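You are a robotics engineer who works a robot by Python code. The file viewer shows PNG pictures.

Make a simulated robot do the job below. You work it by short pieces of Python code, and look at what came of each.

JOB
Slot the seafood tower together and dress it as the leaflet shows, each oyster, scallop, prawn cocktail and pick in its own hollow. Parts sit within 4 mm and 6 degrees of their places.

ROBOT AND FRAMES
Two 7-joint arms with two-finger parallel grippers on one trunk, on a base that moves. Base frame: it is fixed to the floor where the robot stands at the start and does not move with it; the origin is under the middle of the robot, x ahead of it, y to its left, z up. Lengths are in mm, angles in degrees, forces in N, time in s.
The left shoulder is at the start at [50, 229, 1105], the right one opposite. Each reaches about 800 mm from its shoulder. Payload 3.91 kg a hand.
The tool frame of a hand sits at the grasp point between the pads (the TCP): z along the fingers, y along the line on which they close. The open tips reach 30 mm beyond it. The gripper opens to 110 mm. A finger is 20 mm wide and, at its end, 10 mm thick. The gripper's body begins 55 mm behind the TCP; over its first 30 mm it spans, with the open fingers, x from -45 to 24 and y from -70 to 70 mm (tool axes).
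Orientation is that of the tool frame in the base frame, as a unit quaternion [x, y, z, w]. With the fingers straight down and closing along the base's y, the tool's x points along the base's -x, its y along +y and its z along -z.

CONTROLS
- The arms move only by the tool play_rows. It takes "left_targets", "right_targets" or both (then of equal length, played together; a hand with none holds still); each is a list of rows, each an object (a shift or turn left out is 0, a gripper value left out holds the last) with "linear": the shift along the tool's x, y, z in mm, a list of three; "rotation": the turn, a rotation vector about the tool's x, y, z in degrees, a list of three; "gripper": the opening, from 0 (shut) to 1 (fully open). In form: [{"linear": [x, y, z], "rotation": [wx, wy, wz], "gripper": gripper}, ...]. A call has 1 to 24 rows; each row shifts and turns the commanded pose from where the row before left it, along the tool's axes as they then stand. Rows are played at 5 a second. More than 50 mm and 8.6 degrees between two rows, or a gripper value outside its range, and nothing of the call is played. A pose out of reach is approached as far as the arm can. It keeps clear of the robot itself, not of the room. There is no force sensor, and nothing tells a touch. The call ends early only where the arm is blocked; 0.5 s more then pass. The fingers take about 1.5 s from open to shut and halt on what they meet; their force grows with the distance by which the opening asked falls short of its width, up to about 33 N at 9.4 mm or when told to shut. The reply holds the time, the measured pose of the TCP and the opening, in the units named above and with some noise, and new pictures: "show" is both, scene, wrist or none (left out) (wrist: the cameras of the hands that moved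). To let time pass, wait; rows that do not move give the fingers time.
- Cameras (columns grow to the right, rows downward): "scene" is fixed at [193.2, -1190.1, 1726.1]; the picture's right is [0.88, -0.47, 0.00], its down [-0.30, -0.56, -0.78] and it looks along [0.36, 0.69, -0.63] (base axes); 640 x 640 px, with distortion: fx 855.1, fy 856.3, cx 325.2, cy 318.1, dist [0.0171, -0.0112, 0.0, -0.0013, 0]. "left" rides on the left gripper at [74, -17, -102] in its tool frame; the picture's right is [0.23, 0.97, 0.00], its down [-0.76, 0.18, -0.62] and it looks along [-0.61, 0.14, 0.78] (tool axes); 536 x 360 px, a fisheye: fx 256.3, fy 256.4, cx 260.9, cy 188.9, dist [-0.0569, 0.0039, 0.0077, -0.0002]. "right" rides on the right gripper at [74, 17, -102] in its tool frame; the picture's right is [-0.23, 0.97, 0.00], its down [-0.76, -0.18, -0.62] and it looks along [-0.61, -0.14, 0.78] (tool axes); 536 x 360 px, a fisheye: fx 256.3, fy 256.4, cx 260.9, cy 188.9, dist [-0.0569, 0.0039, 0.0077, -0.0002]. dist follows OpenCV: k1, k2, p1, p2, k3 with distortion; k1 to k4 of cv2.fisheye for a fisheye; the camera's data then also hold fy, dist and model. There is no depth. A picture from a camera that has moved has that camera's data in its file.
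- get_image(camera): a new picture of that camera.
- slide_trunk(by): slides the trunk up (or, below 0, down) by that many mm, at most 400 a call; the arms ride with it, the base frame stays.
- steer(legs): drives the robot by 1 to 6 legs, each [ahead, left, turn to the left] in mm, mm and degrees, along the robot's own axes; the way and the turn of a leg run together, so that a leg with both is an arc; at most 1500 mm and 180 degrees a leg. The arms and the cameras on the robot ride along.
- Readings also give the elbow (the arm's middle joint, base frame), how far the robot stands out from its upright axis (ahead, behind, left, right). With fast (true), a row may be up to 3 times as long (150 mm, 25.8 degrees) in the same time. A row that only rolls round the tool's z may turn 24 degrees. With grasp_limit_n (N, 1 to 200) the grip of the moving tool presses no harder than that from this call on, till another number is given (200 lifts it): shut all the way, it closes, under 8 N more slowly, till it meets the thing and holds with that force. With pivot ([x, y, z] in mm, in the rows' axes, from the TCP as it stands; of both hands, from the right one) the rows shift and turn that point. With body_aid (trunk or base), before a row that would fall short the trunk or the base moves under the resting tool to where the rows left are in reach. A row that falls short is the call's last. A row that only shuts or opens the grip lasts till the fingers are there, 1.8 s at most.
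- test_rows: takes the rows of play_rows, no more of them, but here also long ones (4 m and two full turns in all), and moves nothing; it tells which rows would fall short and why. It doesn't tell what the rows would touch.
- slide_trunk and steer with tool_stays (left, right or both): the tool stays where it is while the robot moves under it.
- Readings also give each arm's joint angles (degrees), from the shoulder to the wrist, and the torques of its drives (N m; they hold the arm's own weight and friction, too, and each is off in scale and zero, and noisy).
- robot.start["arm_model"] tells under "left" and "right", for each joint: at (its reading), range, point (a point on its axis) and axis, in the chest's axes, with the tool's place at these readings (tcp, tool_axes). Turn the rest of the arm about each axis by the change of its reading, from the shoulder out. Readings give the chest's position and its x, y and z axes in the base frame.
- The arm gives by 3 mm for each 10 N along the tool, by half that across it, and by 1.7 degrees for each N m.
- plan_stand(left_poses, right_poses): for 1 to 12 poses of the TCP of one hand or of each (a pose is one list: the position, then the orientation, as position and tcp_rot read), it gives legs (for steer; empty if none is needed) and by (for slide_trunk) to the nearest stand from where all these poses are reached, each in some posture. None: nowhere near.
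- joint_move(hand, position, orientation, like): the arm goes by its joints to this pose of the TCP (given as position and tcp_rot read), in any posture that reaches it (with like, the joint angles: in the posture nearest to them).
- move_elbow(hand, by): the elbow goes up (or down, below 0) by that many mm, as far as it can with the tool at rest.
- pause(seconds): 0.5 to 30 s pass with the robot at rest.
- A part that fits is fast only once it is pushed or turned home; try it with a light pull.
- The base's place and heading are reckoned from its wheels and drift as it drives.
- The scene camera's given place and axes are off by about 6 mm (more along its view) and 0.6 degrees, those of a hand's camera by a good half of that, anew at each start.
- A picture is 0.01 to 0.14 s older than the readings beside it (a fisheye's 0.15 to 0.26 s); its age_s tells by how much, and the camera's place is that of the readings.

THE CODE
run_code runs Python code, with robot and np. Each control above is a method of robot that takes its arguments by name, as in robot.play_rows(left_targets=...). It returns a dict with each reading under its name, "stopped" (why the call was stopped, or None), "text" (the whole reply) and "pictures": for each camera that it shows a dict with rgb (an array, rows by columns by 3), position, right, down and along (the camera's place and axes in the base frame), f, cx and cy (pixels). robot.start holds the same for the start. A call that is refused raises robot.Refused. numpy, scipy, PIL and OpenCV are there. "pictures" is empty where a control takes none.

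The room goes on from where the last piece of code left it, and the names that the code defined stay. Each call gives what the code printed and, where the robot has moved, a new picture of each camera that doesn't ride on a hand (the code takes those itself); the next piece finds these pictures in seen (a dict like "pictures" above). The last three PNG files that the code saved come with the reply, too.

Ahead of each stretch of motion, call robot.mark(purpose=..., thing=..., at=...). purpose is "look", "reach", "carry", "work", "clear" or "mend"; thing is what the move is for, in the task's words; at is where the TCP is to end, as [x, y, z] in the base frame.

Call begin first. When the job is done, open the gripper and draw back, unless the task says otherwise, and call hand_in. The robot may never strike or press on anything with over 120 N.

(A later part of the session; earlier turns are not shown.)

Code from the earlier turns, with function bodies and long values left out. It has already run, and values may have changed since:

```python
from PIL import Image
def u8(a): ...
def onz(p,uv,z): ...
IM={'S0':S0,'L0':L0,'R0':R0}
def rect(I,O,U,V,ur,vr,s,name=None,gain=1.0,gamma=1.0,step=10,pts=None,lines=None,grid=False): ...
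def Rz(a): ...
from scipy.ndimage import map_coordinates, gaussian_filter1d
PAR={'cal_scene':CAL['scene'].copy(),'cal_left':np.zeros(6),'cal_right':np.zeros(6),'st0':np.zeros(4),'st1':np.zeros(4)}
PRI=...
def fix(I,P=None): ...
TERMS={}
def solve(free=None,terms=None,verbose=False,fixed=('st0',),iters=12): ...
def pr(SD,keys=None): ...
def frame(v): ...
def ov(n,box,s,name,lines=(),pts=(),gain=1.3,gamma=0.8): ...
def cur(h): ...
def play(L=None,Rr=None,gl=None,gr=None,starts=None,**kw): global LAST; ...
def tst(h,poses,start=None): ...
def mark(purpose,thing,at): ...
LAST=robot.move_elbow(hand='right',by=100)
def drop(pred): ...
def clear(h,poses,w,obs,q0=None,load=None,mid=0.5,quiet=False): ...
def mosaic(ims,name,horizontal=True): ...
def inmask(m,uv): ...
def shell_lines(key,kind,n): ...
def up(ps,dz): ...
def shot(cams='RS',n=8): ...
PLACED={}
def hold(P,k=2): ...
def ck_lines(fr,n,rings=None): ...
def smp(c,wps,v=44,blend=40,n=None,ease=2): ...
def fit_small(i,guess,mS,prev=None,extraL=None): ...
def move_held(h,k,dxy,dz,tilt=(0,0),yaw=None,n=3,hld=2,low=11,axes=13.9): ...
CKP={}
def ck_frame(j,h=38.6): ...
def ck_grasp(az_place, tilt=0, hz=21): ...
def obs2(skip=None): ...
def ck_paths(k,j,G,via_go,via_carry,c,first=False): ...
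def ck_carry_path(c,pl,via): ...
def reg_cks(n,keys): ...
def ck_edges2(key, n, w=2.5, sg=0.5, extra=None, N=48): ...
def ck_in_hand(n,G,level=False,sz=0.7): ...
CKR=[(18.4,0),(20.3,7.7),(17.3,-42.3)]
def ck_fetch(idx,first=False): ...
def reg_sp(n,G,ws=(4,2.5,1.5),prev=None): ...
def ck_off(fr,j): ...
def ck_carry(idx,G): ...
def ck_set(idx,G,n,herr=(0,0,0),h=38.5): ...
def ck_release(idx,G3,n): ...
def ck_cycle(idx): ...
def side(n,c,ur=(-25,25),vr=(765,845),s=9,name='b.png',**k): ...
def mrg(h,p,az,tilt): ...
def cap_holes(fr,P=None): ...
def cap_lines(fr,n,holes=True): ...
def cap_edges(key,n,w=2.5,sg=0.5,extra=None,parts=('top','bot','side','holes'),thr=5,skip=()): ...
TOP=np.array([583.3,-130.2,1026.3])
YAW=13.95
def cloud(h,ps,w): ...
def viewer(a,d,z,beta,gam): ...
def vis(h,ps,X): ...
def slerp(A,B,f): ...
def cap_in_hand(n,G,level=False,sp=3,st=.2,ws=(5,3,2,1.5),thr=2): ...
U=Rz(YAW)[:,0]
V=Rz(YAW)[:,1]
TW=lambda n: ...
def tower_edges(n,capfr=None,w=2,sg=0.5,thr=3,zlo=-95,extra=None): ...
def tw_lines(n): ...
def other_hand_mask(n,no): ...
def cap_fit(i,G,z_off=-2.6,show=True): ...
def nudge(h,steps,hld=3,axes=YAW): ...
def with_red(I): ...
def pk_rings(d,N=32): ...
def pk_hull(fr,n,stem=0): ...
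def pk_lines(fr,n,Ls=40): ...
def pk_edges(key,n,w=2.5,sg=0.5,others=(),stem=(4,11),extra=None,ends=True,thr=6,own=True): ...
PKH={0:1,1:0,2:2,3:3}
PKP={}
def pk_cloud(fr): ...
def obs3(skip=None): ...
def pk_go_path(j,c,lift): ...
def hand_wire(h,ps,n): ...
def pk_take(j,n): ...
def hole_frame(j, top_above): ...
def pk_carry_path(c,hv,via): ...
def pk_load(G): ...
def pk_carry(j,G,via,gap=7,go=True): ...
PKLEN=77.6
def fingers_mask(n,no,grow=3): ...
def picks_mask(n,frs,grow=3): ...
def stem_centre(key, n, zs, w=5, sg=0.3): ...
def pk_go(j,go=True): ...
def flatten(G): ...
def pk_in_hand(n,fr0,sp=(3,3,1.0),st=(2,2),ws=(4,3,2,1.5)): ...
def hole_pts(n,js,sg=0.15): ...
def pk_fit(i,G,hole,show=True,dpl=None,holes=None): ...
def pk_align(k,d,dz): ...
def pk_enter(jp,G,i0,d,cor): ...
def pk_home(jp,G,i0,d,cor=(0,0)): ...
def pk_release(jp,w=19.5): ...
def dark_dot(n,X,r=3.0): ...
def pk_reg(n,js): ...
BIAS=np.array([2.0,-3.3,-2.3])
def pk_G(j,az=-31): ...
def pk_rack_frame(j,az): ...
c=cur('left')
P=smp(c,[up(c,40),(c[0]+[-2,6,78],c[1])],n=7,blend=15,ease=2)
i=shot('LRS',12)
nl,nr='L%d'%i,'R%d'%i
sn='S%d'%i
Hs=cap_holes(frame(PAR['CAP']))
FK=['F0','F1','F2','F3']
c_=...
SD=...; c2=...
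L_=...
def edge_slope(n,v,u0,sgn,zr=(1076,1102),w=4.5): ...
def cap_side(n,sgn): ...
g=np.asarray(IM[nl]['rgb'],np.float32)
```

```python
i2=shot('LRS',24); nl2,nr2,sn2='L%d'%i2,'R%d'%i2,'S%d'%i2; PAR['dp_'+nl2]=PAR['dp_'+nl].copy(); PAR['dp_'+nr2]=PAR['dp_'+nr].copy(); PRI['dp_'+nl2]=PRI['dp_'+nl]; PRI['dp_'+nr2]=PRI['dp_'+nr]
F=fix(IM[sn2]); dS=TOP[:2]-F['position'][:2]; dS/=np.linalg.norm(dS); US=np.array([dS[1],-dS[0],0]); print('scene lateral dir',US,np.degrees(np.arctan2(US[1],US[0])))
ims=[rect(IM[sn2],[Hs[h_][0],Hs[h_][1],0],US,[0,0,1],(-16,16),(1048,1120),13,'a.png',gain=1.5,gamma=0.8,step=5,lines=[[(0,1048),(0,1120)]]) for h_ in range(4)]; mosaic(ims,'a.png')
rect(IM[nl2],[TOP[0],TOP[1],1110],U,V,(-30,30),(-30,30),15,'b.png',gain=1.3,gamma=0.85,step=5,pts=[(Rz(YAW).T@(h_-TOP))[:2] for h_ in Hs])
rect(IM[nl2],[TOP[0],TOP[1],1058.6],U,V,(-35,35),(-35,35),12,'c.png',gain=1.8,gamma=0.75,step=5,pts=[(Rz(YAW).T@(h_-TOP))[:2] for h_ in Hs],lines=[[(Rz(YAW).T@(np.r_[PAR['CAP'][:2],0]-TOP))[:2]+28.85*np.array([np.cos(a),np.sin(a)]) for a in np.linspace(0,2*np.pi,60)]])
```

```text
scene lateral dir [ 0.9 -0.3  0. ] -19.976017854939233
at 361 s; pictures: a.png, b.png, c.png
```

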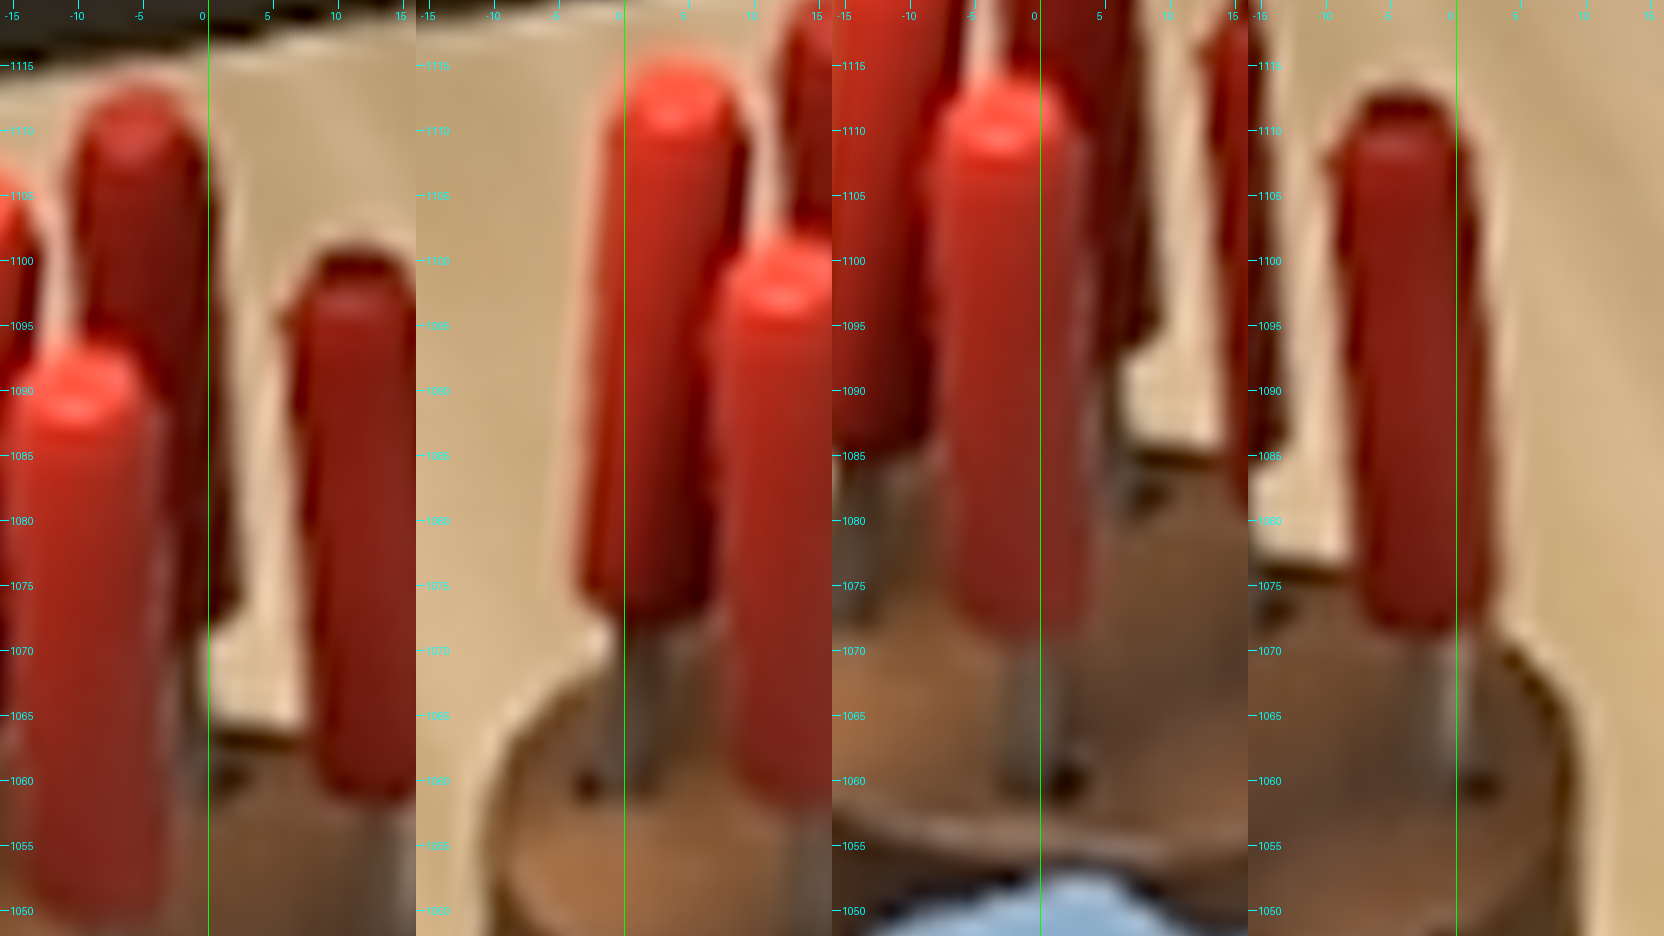

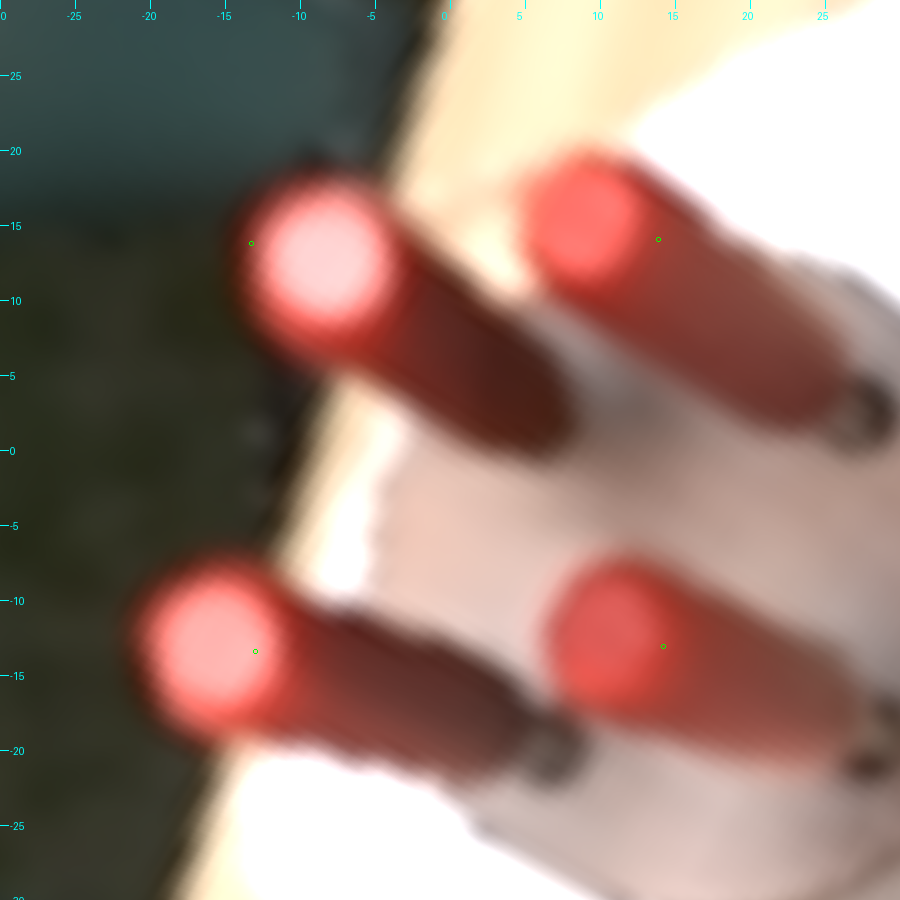

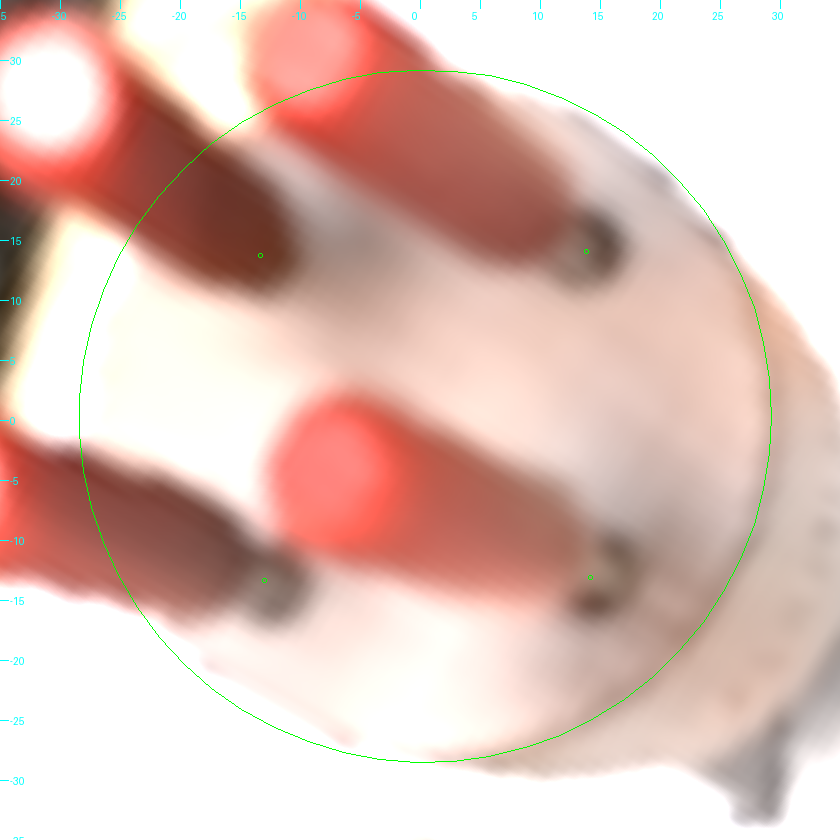

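```python
for x,h_ in PKH.items(): PKP[x]=frame(PAR['F%d'%h_])
cl=cur('left'); cr=cur('right')
tl=(np.array([505,95,1150.]),cl[1]); tr=(cr[0]+[10,-125,-25],cr[1])
PL=smp(cl,[(cl[0]+[-35,85,0],cl[1]),tl],n=10,blend=50,ease=2); PR=smp(cr,[tr],n=len(PL),ease=2)
O=obs3(); O.pop('rh'); clear('left',PL,110,O,mid=0); clear('right',PR,60,O,mid=0); a_,b_=tst('left',PL,cl),tst('right',PR,cr); print(a_,b_,len(PL),len(PR))
assert a_==b_=='every row is in reach'
mark('clear','seafood tower',tl[0])
r=play(L=hold(PL,3),Rr=hold(PR,3),gl=1.0,gr=[None]*4+[1.0]*10,starts={'left':cl,'right':cr})
i=shot('LRS',12); nl,nr,sn='L%d'%i,'R%d'%i,'S%d'%i; PAR['dp_'+nl]=np.r_[BIAS,0,0,0]; PAR['dp_'+nr]=np.array([-0.9,3.0,-2.7,-0.35,-0.57,0.03])
def all_lines(n): return sum([shell_lines(fr,kd,n)[:2] for fr,kd in PLACED.values()],[])+sum([ck_lines(fr,n,CKR)[:1] for fr in CKP.values()],[])
ov(sn,(120,130,340,390),4.5,'a.png',lines=all_lines(sn),gain=1.2,gamma=0.85)
ov(nl,(250,20,536,260),4,'b.png',lines=all_lines(nl),gain=1.0,gamma=1.0)
ov(nr,(170,0,480,150),4.5,'c.png',lines=all_lines(nr),gain=1.1,gamma=0.9)
```

```text
left clearances {} lowest z 1056 min joint margin 9 end q [121.  45. -81. 110. -60. 106.  30.]
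right clearances {('fing', 'c2'): (52, 0), ('fing', 'in2'): (59, 0)} lowest z 981 min joint margin 19 end q [ 60.  98. -69. 112.  -9.  71.  -6.]
every row is in reach every row is in reach 10 10
left t=363.4 at [ 502.1   93.4 1150.5] ypr [149.17, 4.29, 0.25] read-cam [-0.  -1.5 -0.3] w=109.5 err [-2.9 -1.6  0.5] [-0.08, 0.07, -0.0]
    q [123.9, 45.5, -85.3, 110.5, -58.4, 103.5, 29.8] tau [10.79, -2.16, 5.52, -3.47, -0.17, 0.05, 0.0] elbow [342.2, 343.4, 1238.3] chest z 1108.1
right t=363.4 at [ 561.8 -367.6 1037. ] ypr [-173.14, -0.07, -77.93] read-cam [-1.2  0.1  0. ] w=109.8 err [ 1.1  0.1 -1.2] [0.02, -0.19, 0.25]
    q [58.7, 97.9, -68.0, 111.5, -8.8, 70.9, -6.4] tau [4.2, 2.11, 4.05, 0.33, 1.22, 0.11, 0.11] elbow [301.4, -652.6, 1126.5] chest z 1108.1
at 363 s; pictures: scene, a.png, b.png, c.png
```

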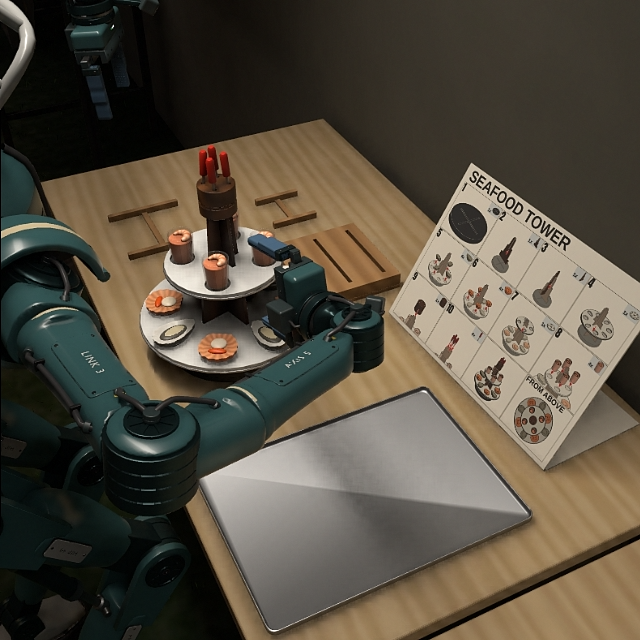

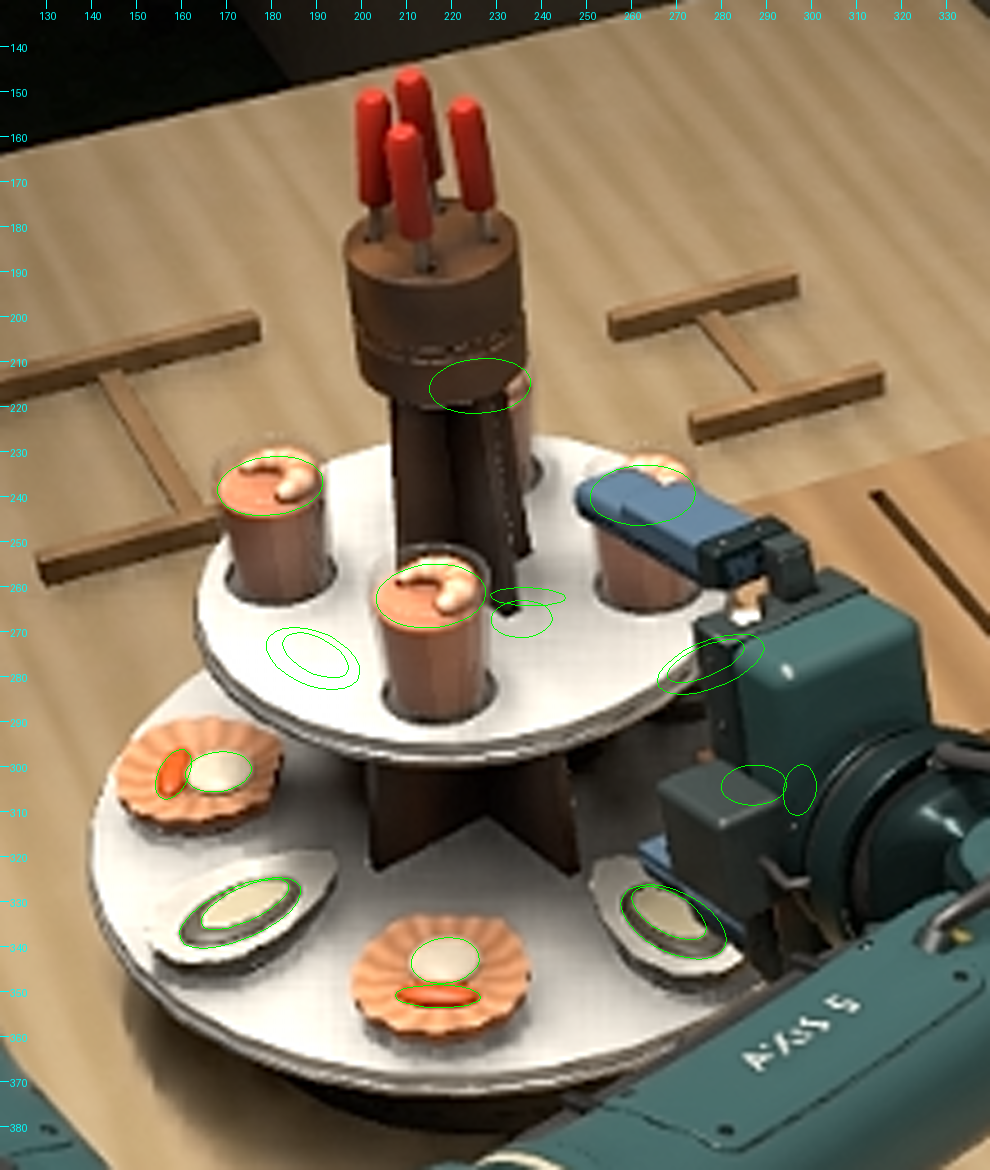

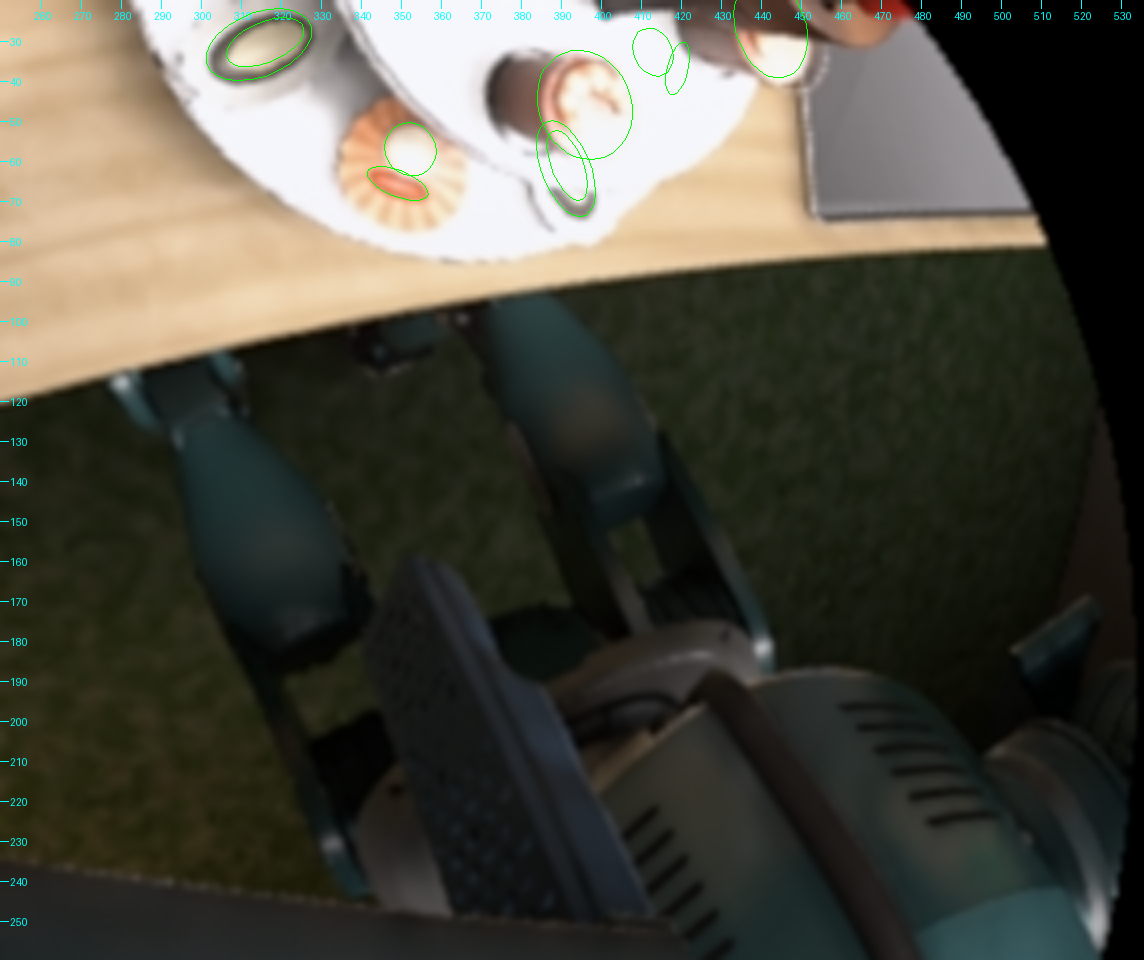

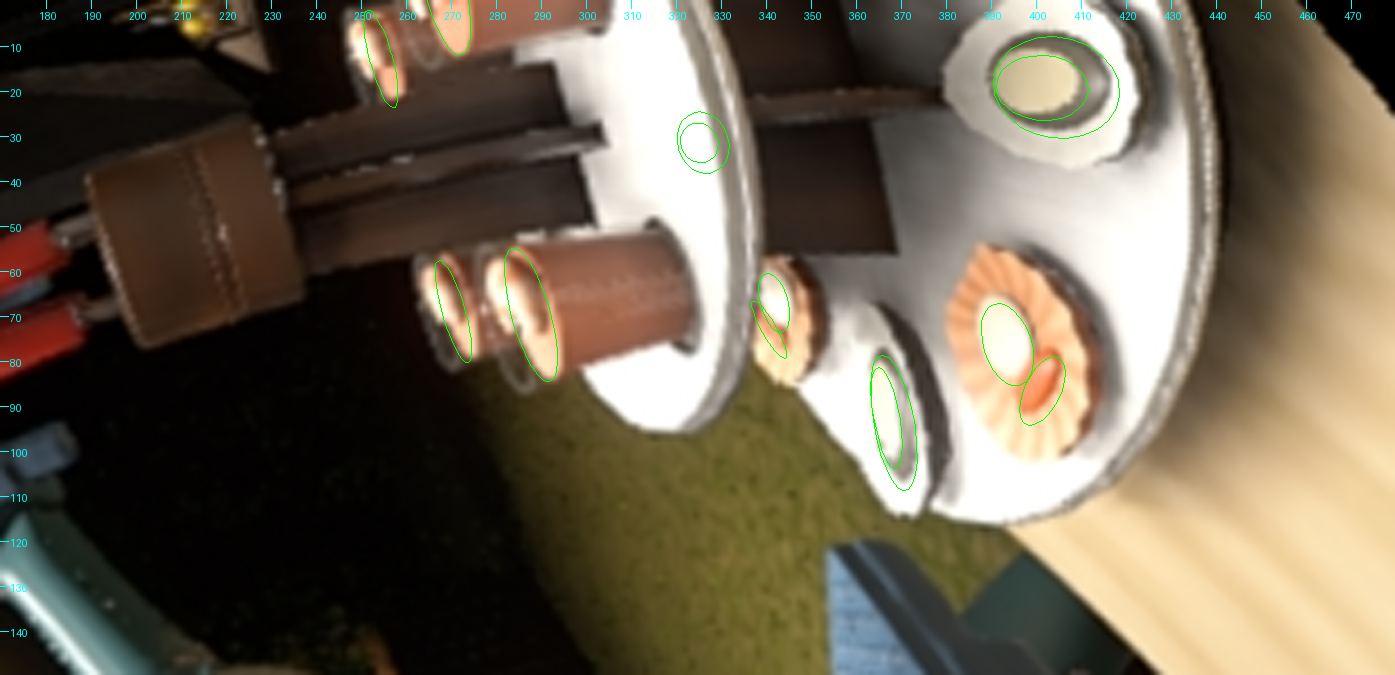

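```python
ov(nl2,(175,0,345,140),6,'a.png',lines=sum([shell_lines(PLACED[j][0],PLACED[j][1],nl2)[:2] for j in (0,1,7,6)],[]),gain=1,gamma=1.2)
a=np.asarray(IM['S0']['rgb'],np.float32); b=np.asarray(IM[sn]['rgb'],np.float32)
mosaic([Image.fromarray(u8(255*np.clip(x/255,0,1)**0.8)) for x in (a,b,0.5*(a+b))],'b.png')
print(LAST['left_gripper_width'],LAST['right_gripper_width'])
```

```text
109.5 109.8
at 363 s; pictures: a.png, b.png
```

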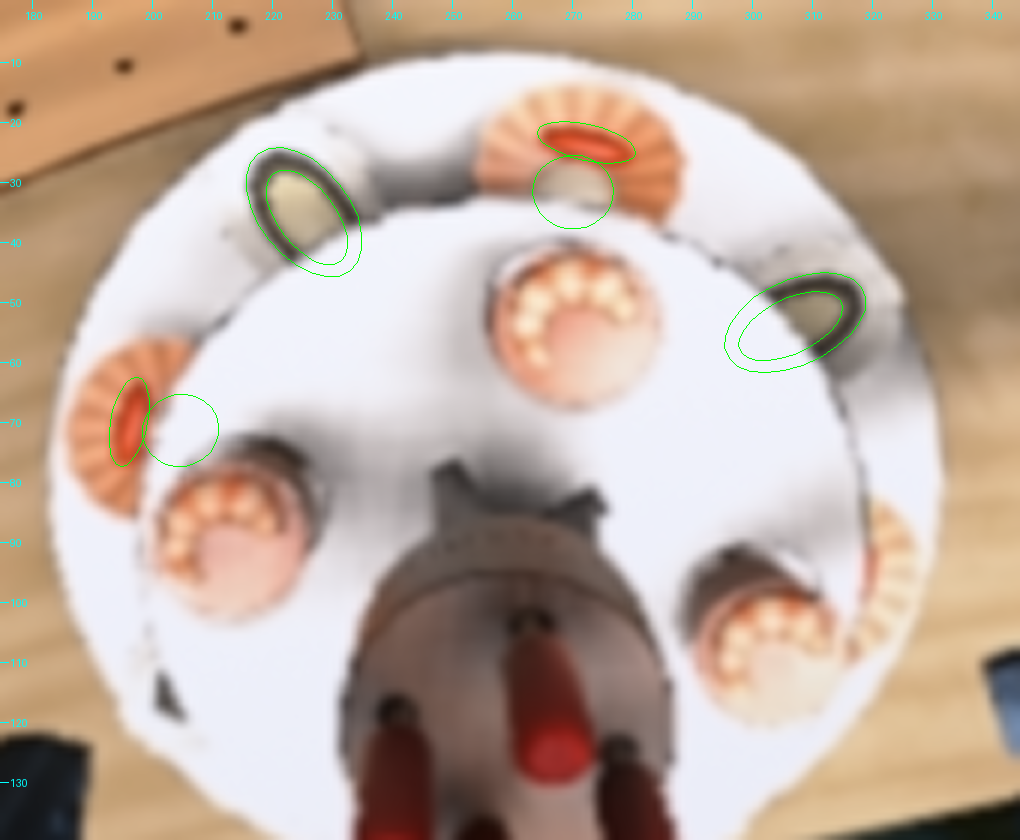

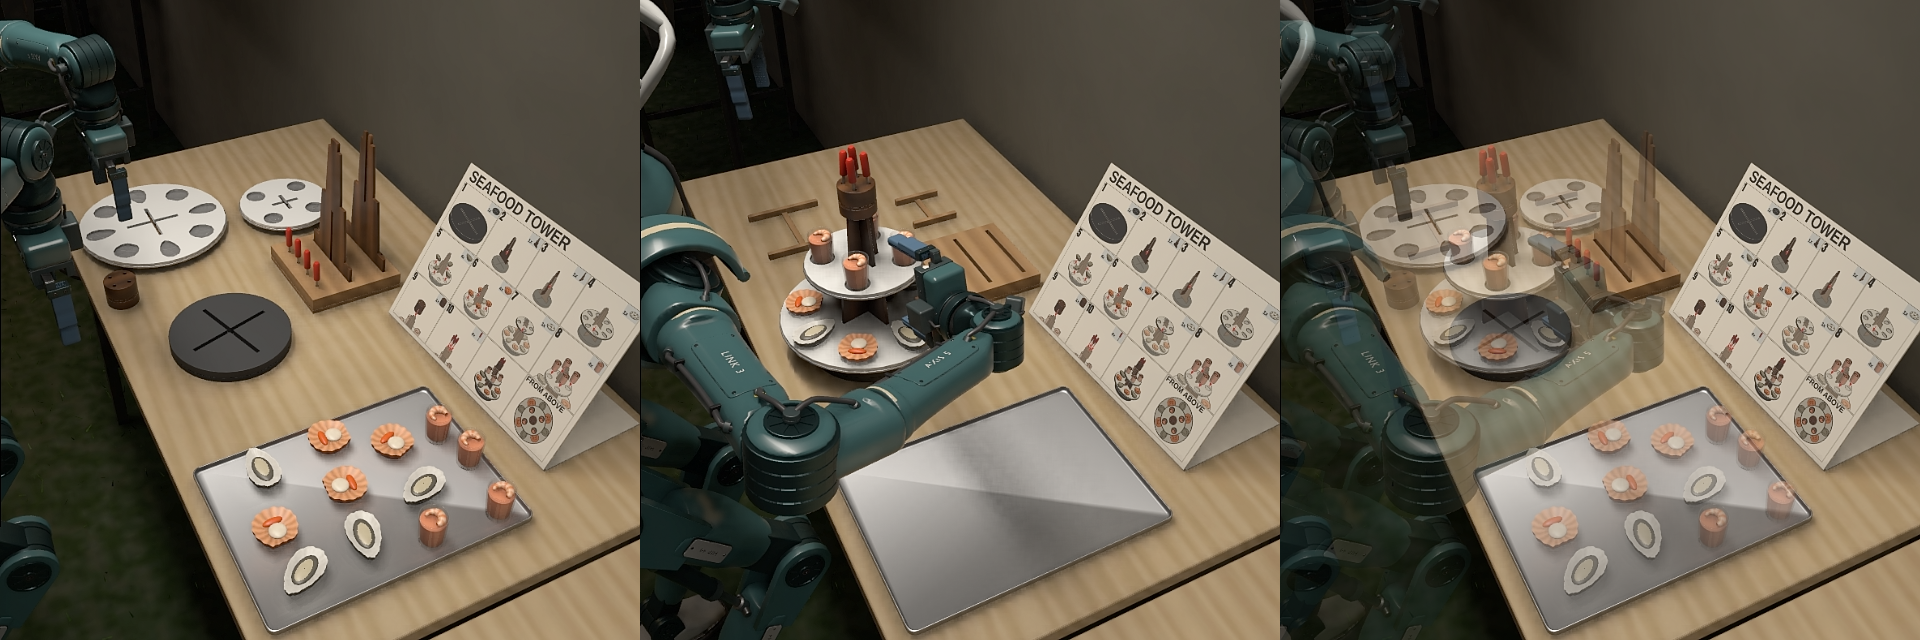

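Request:
hand_in()

```text
Handed in.
```

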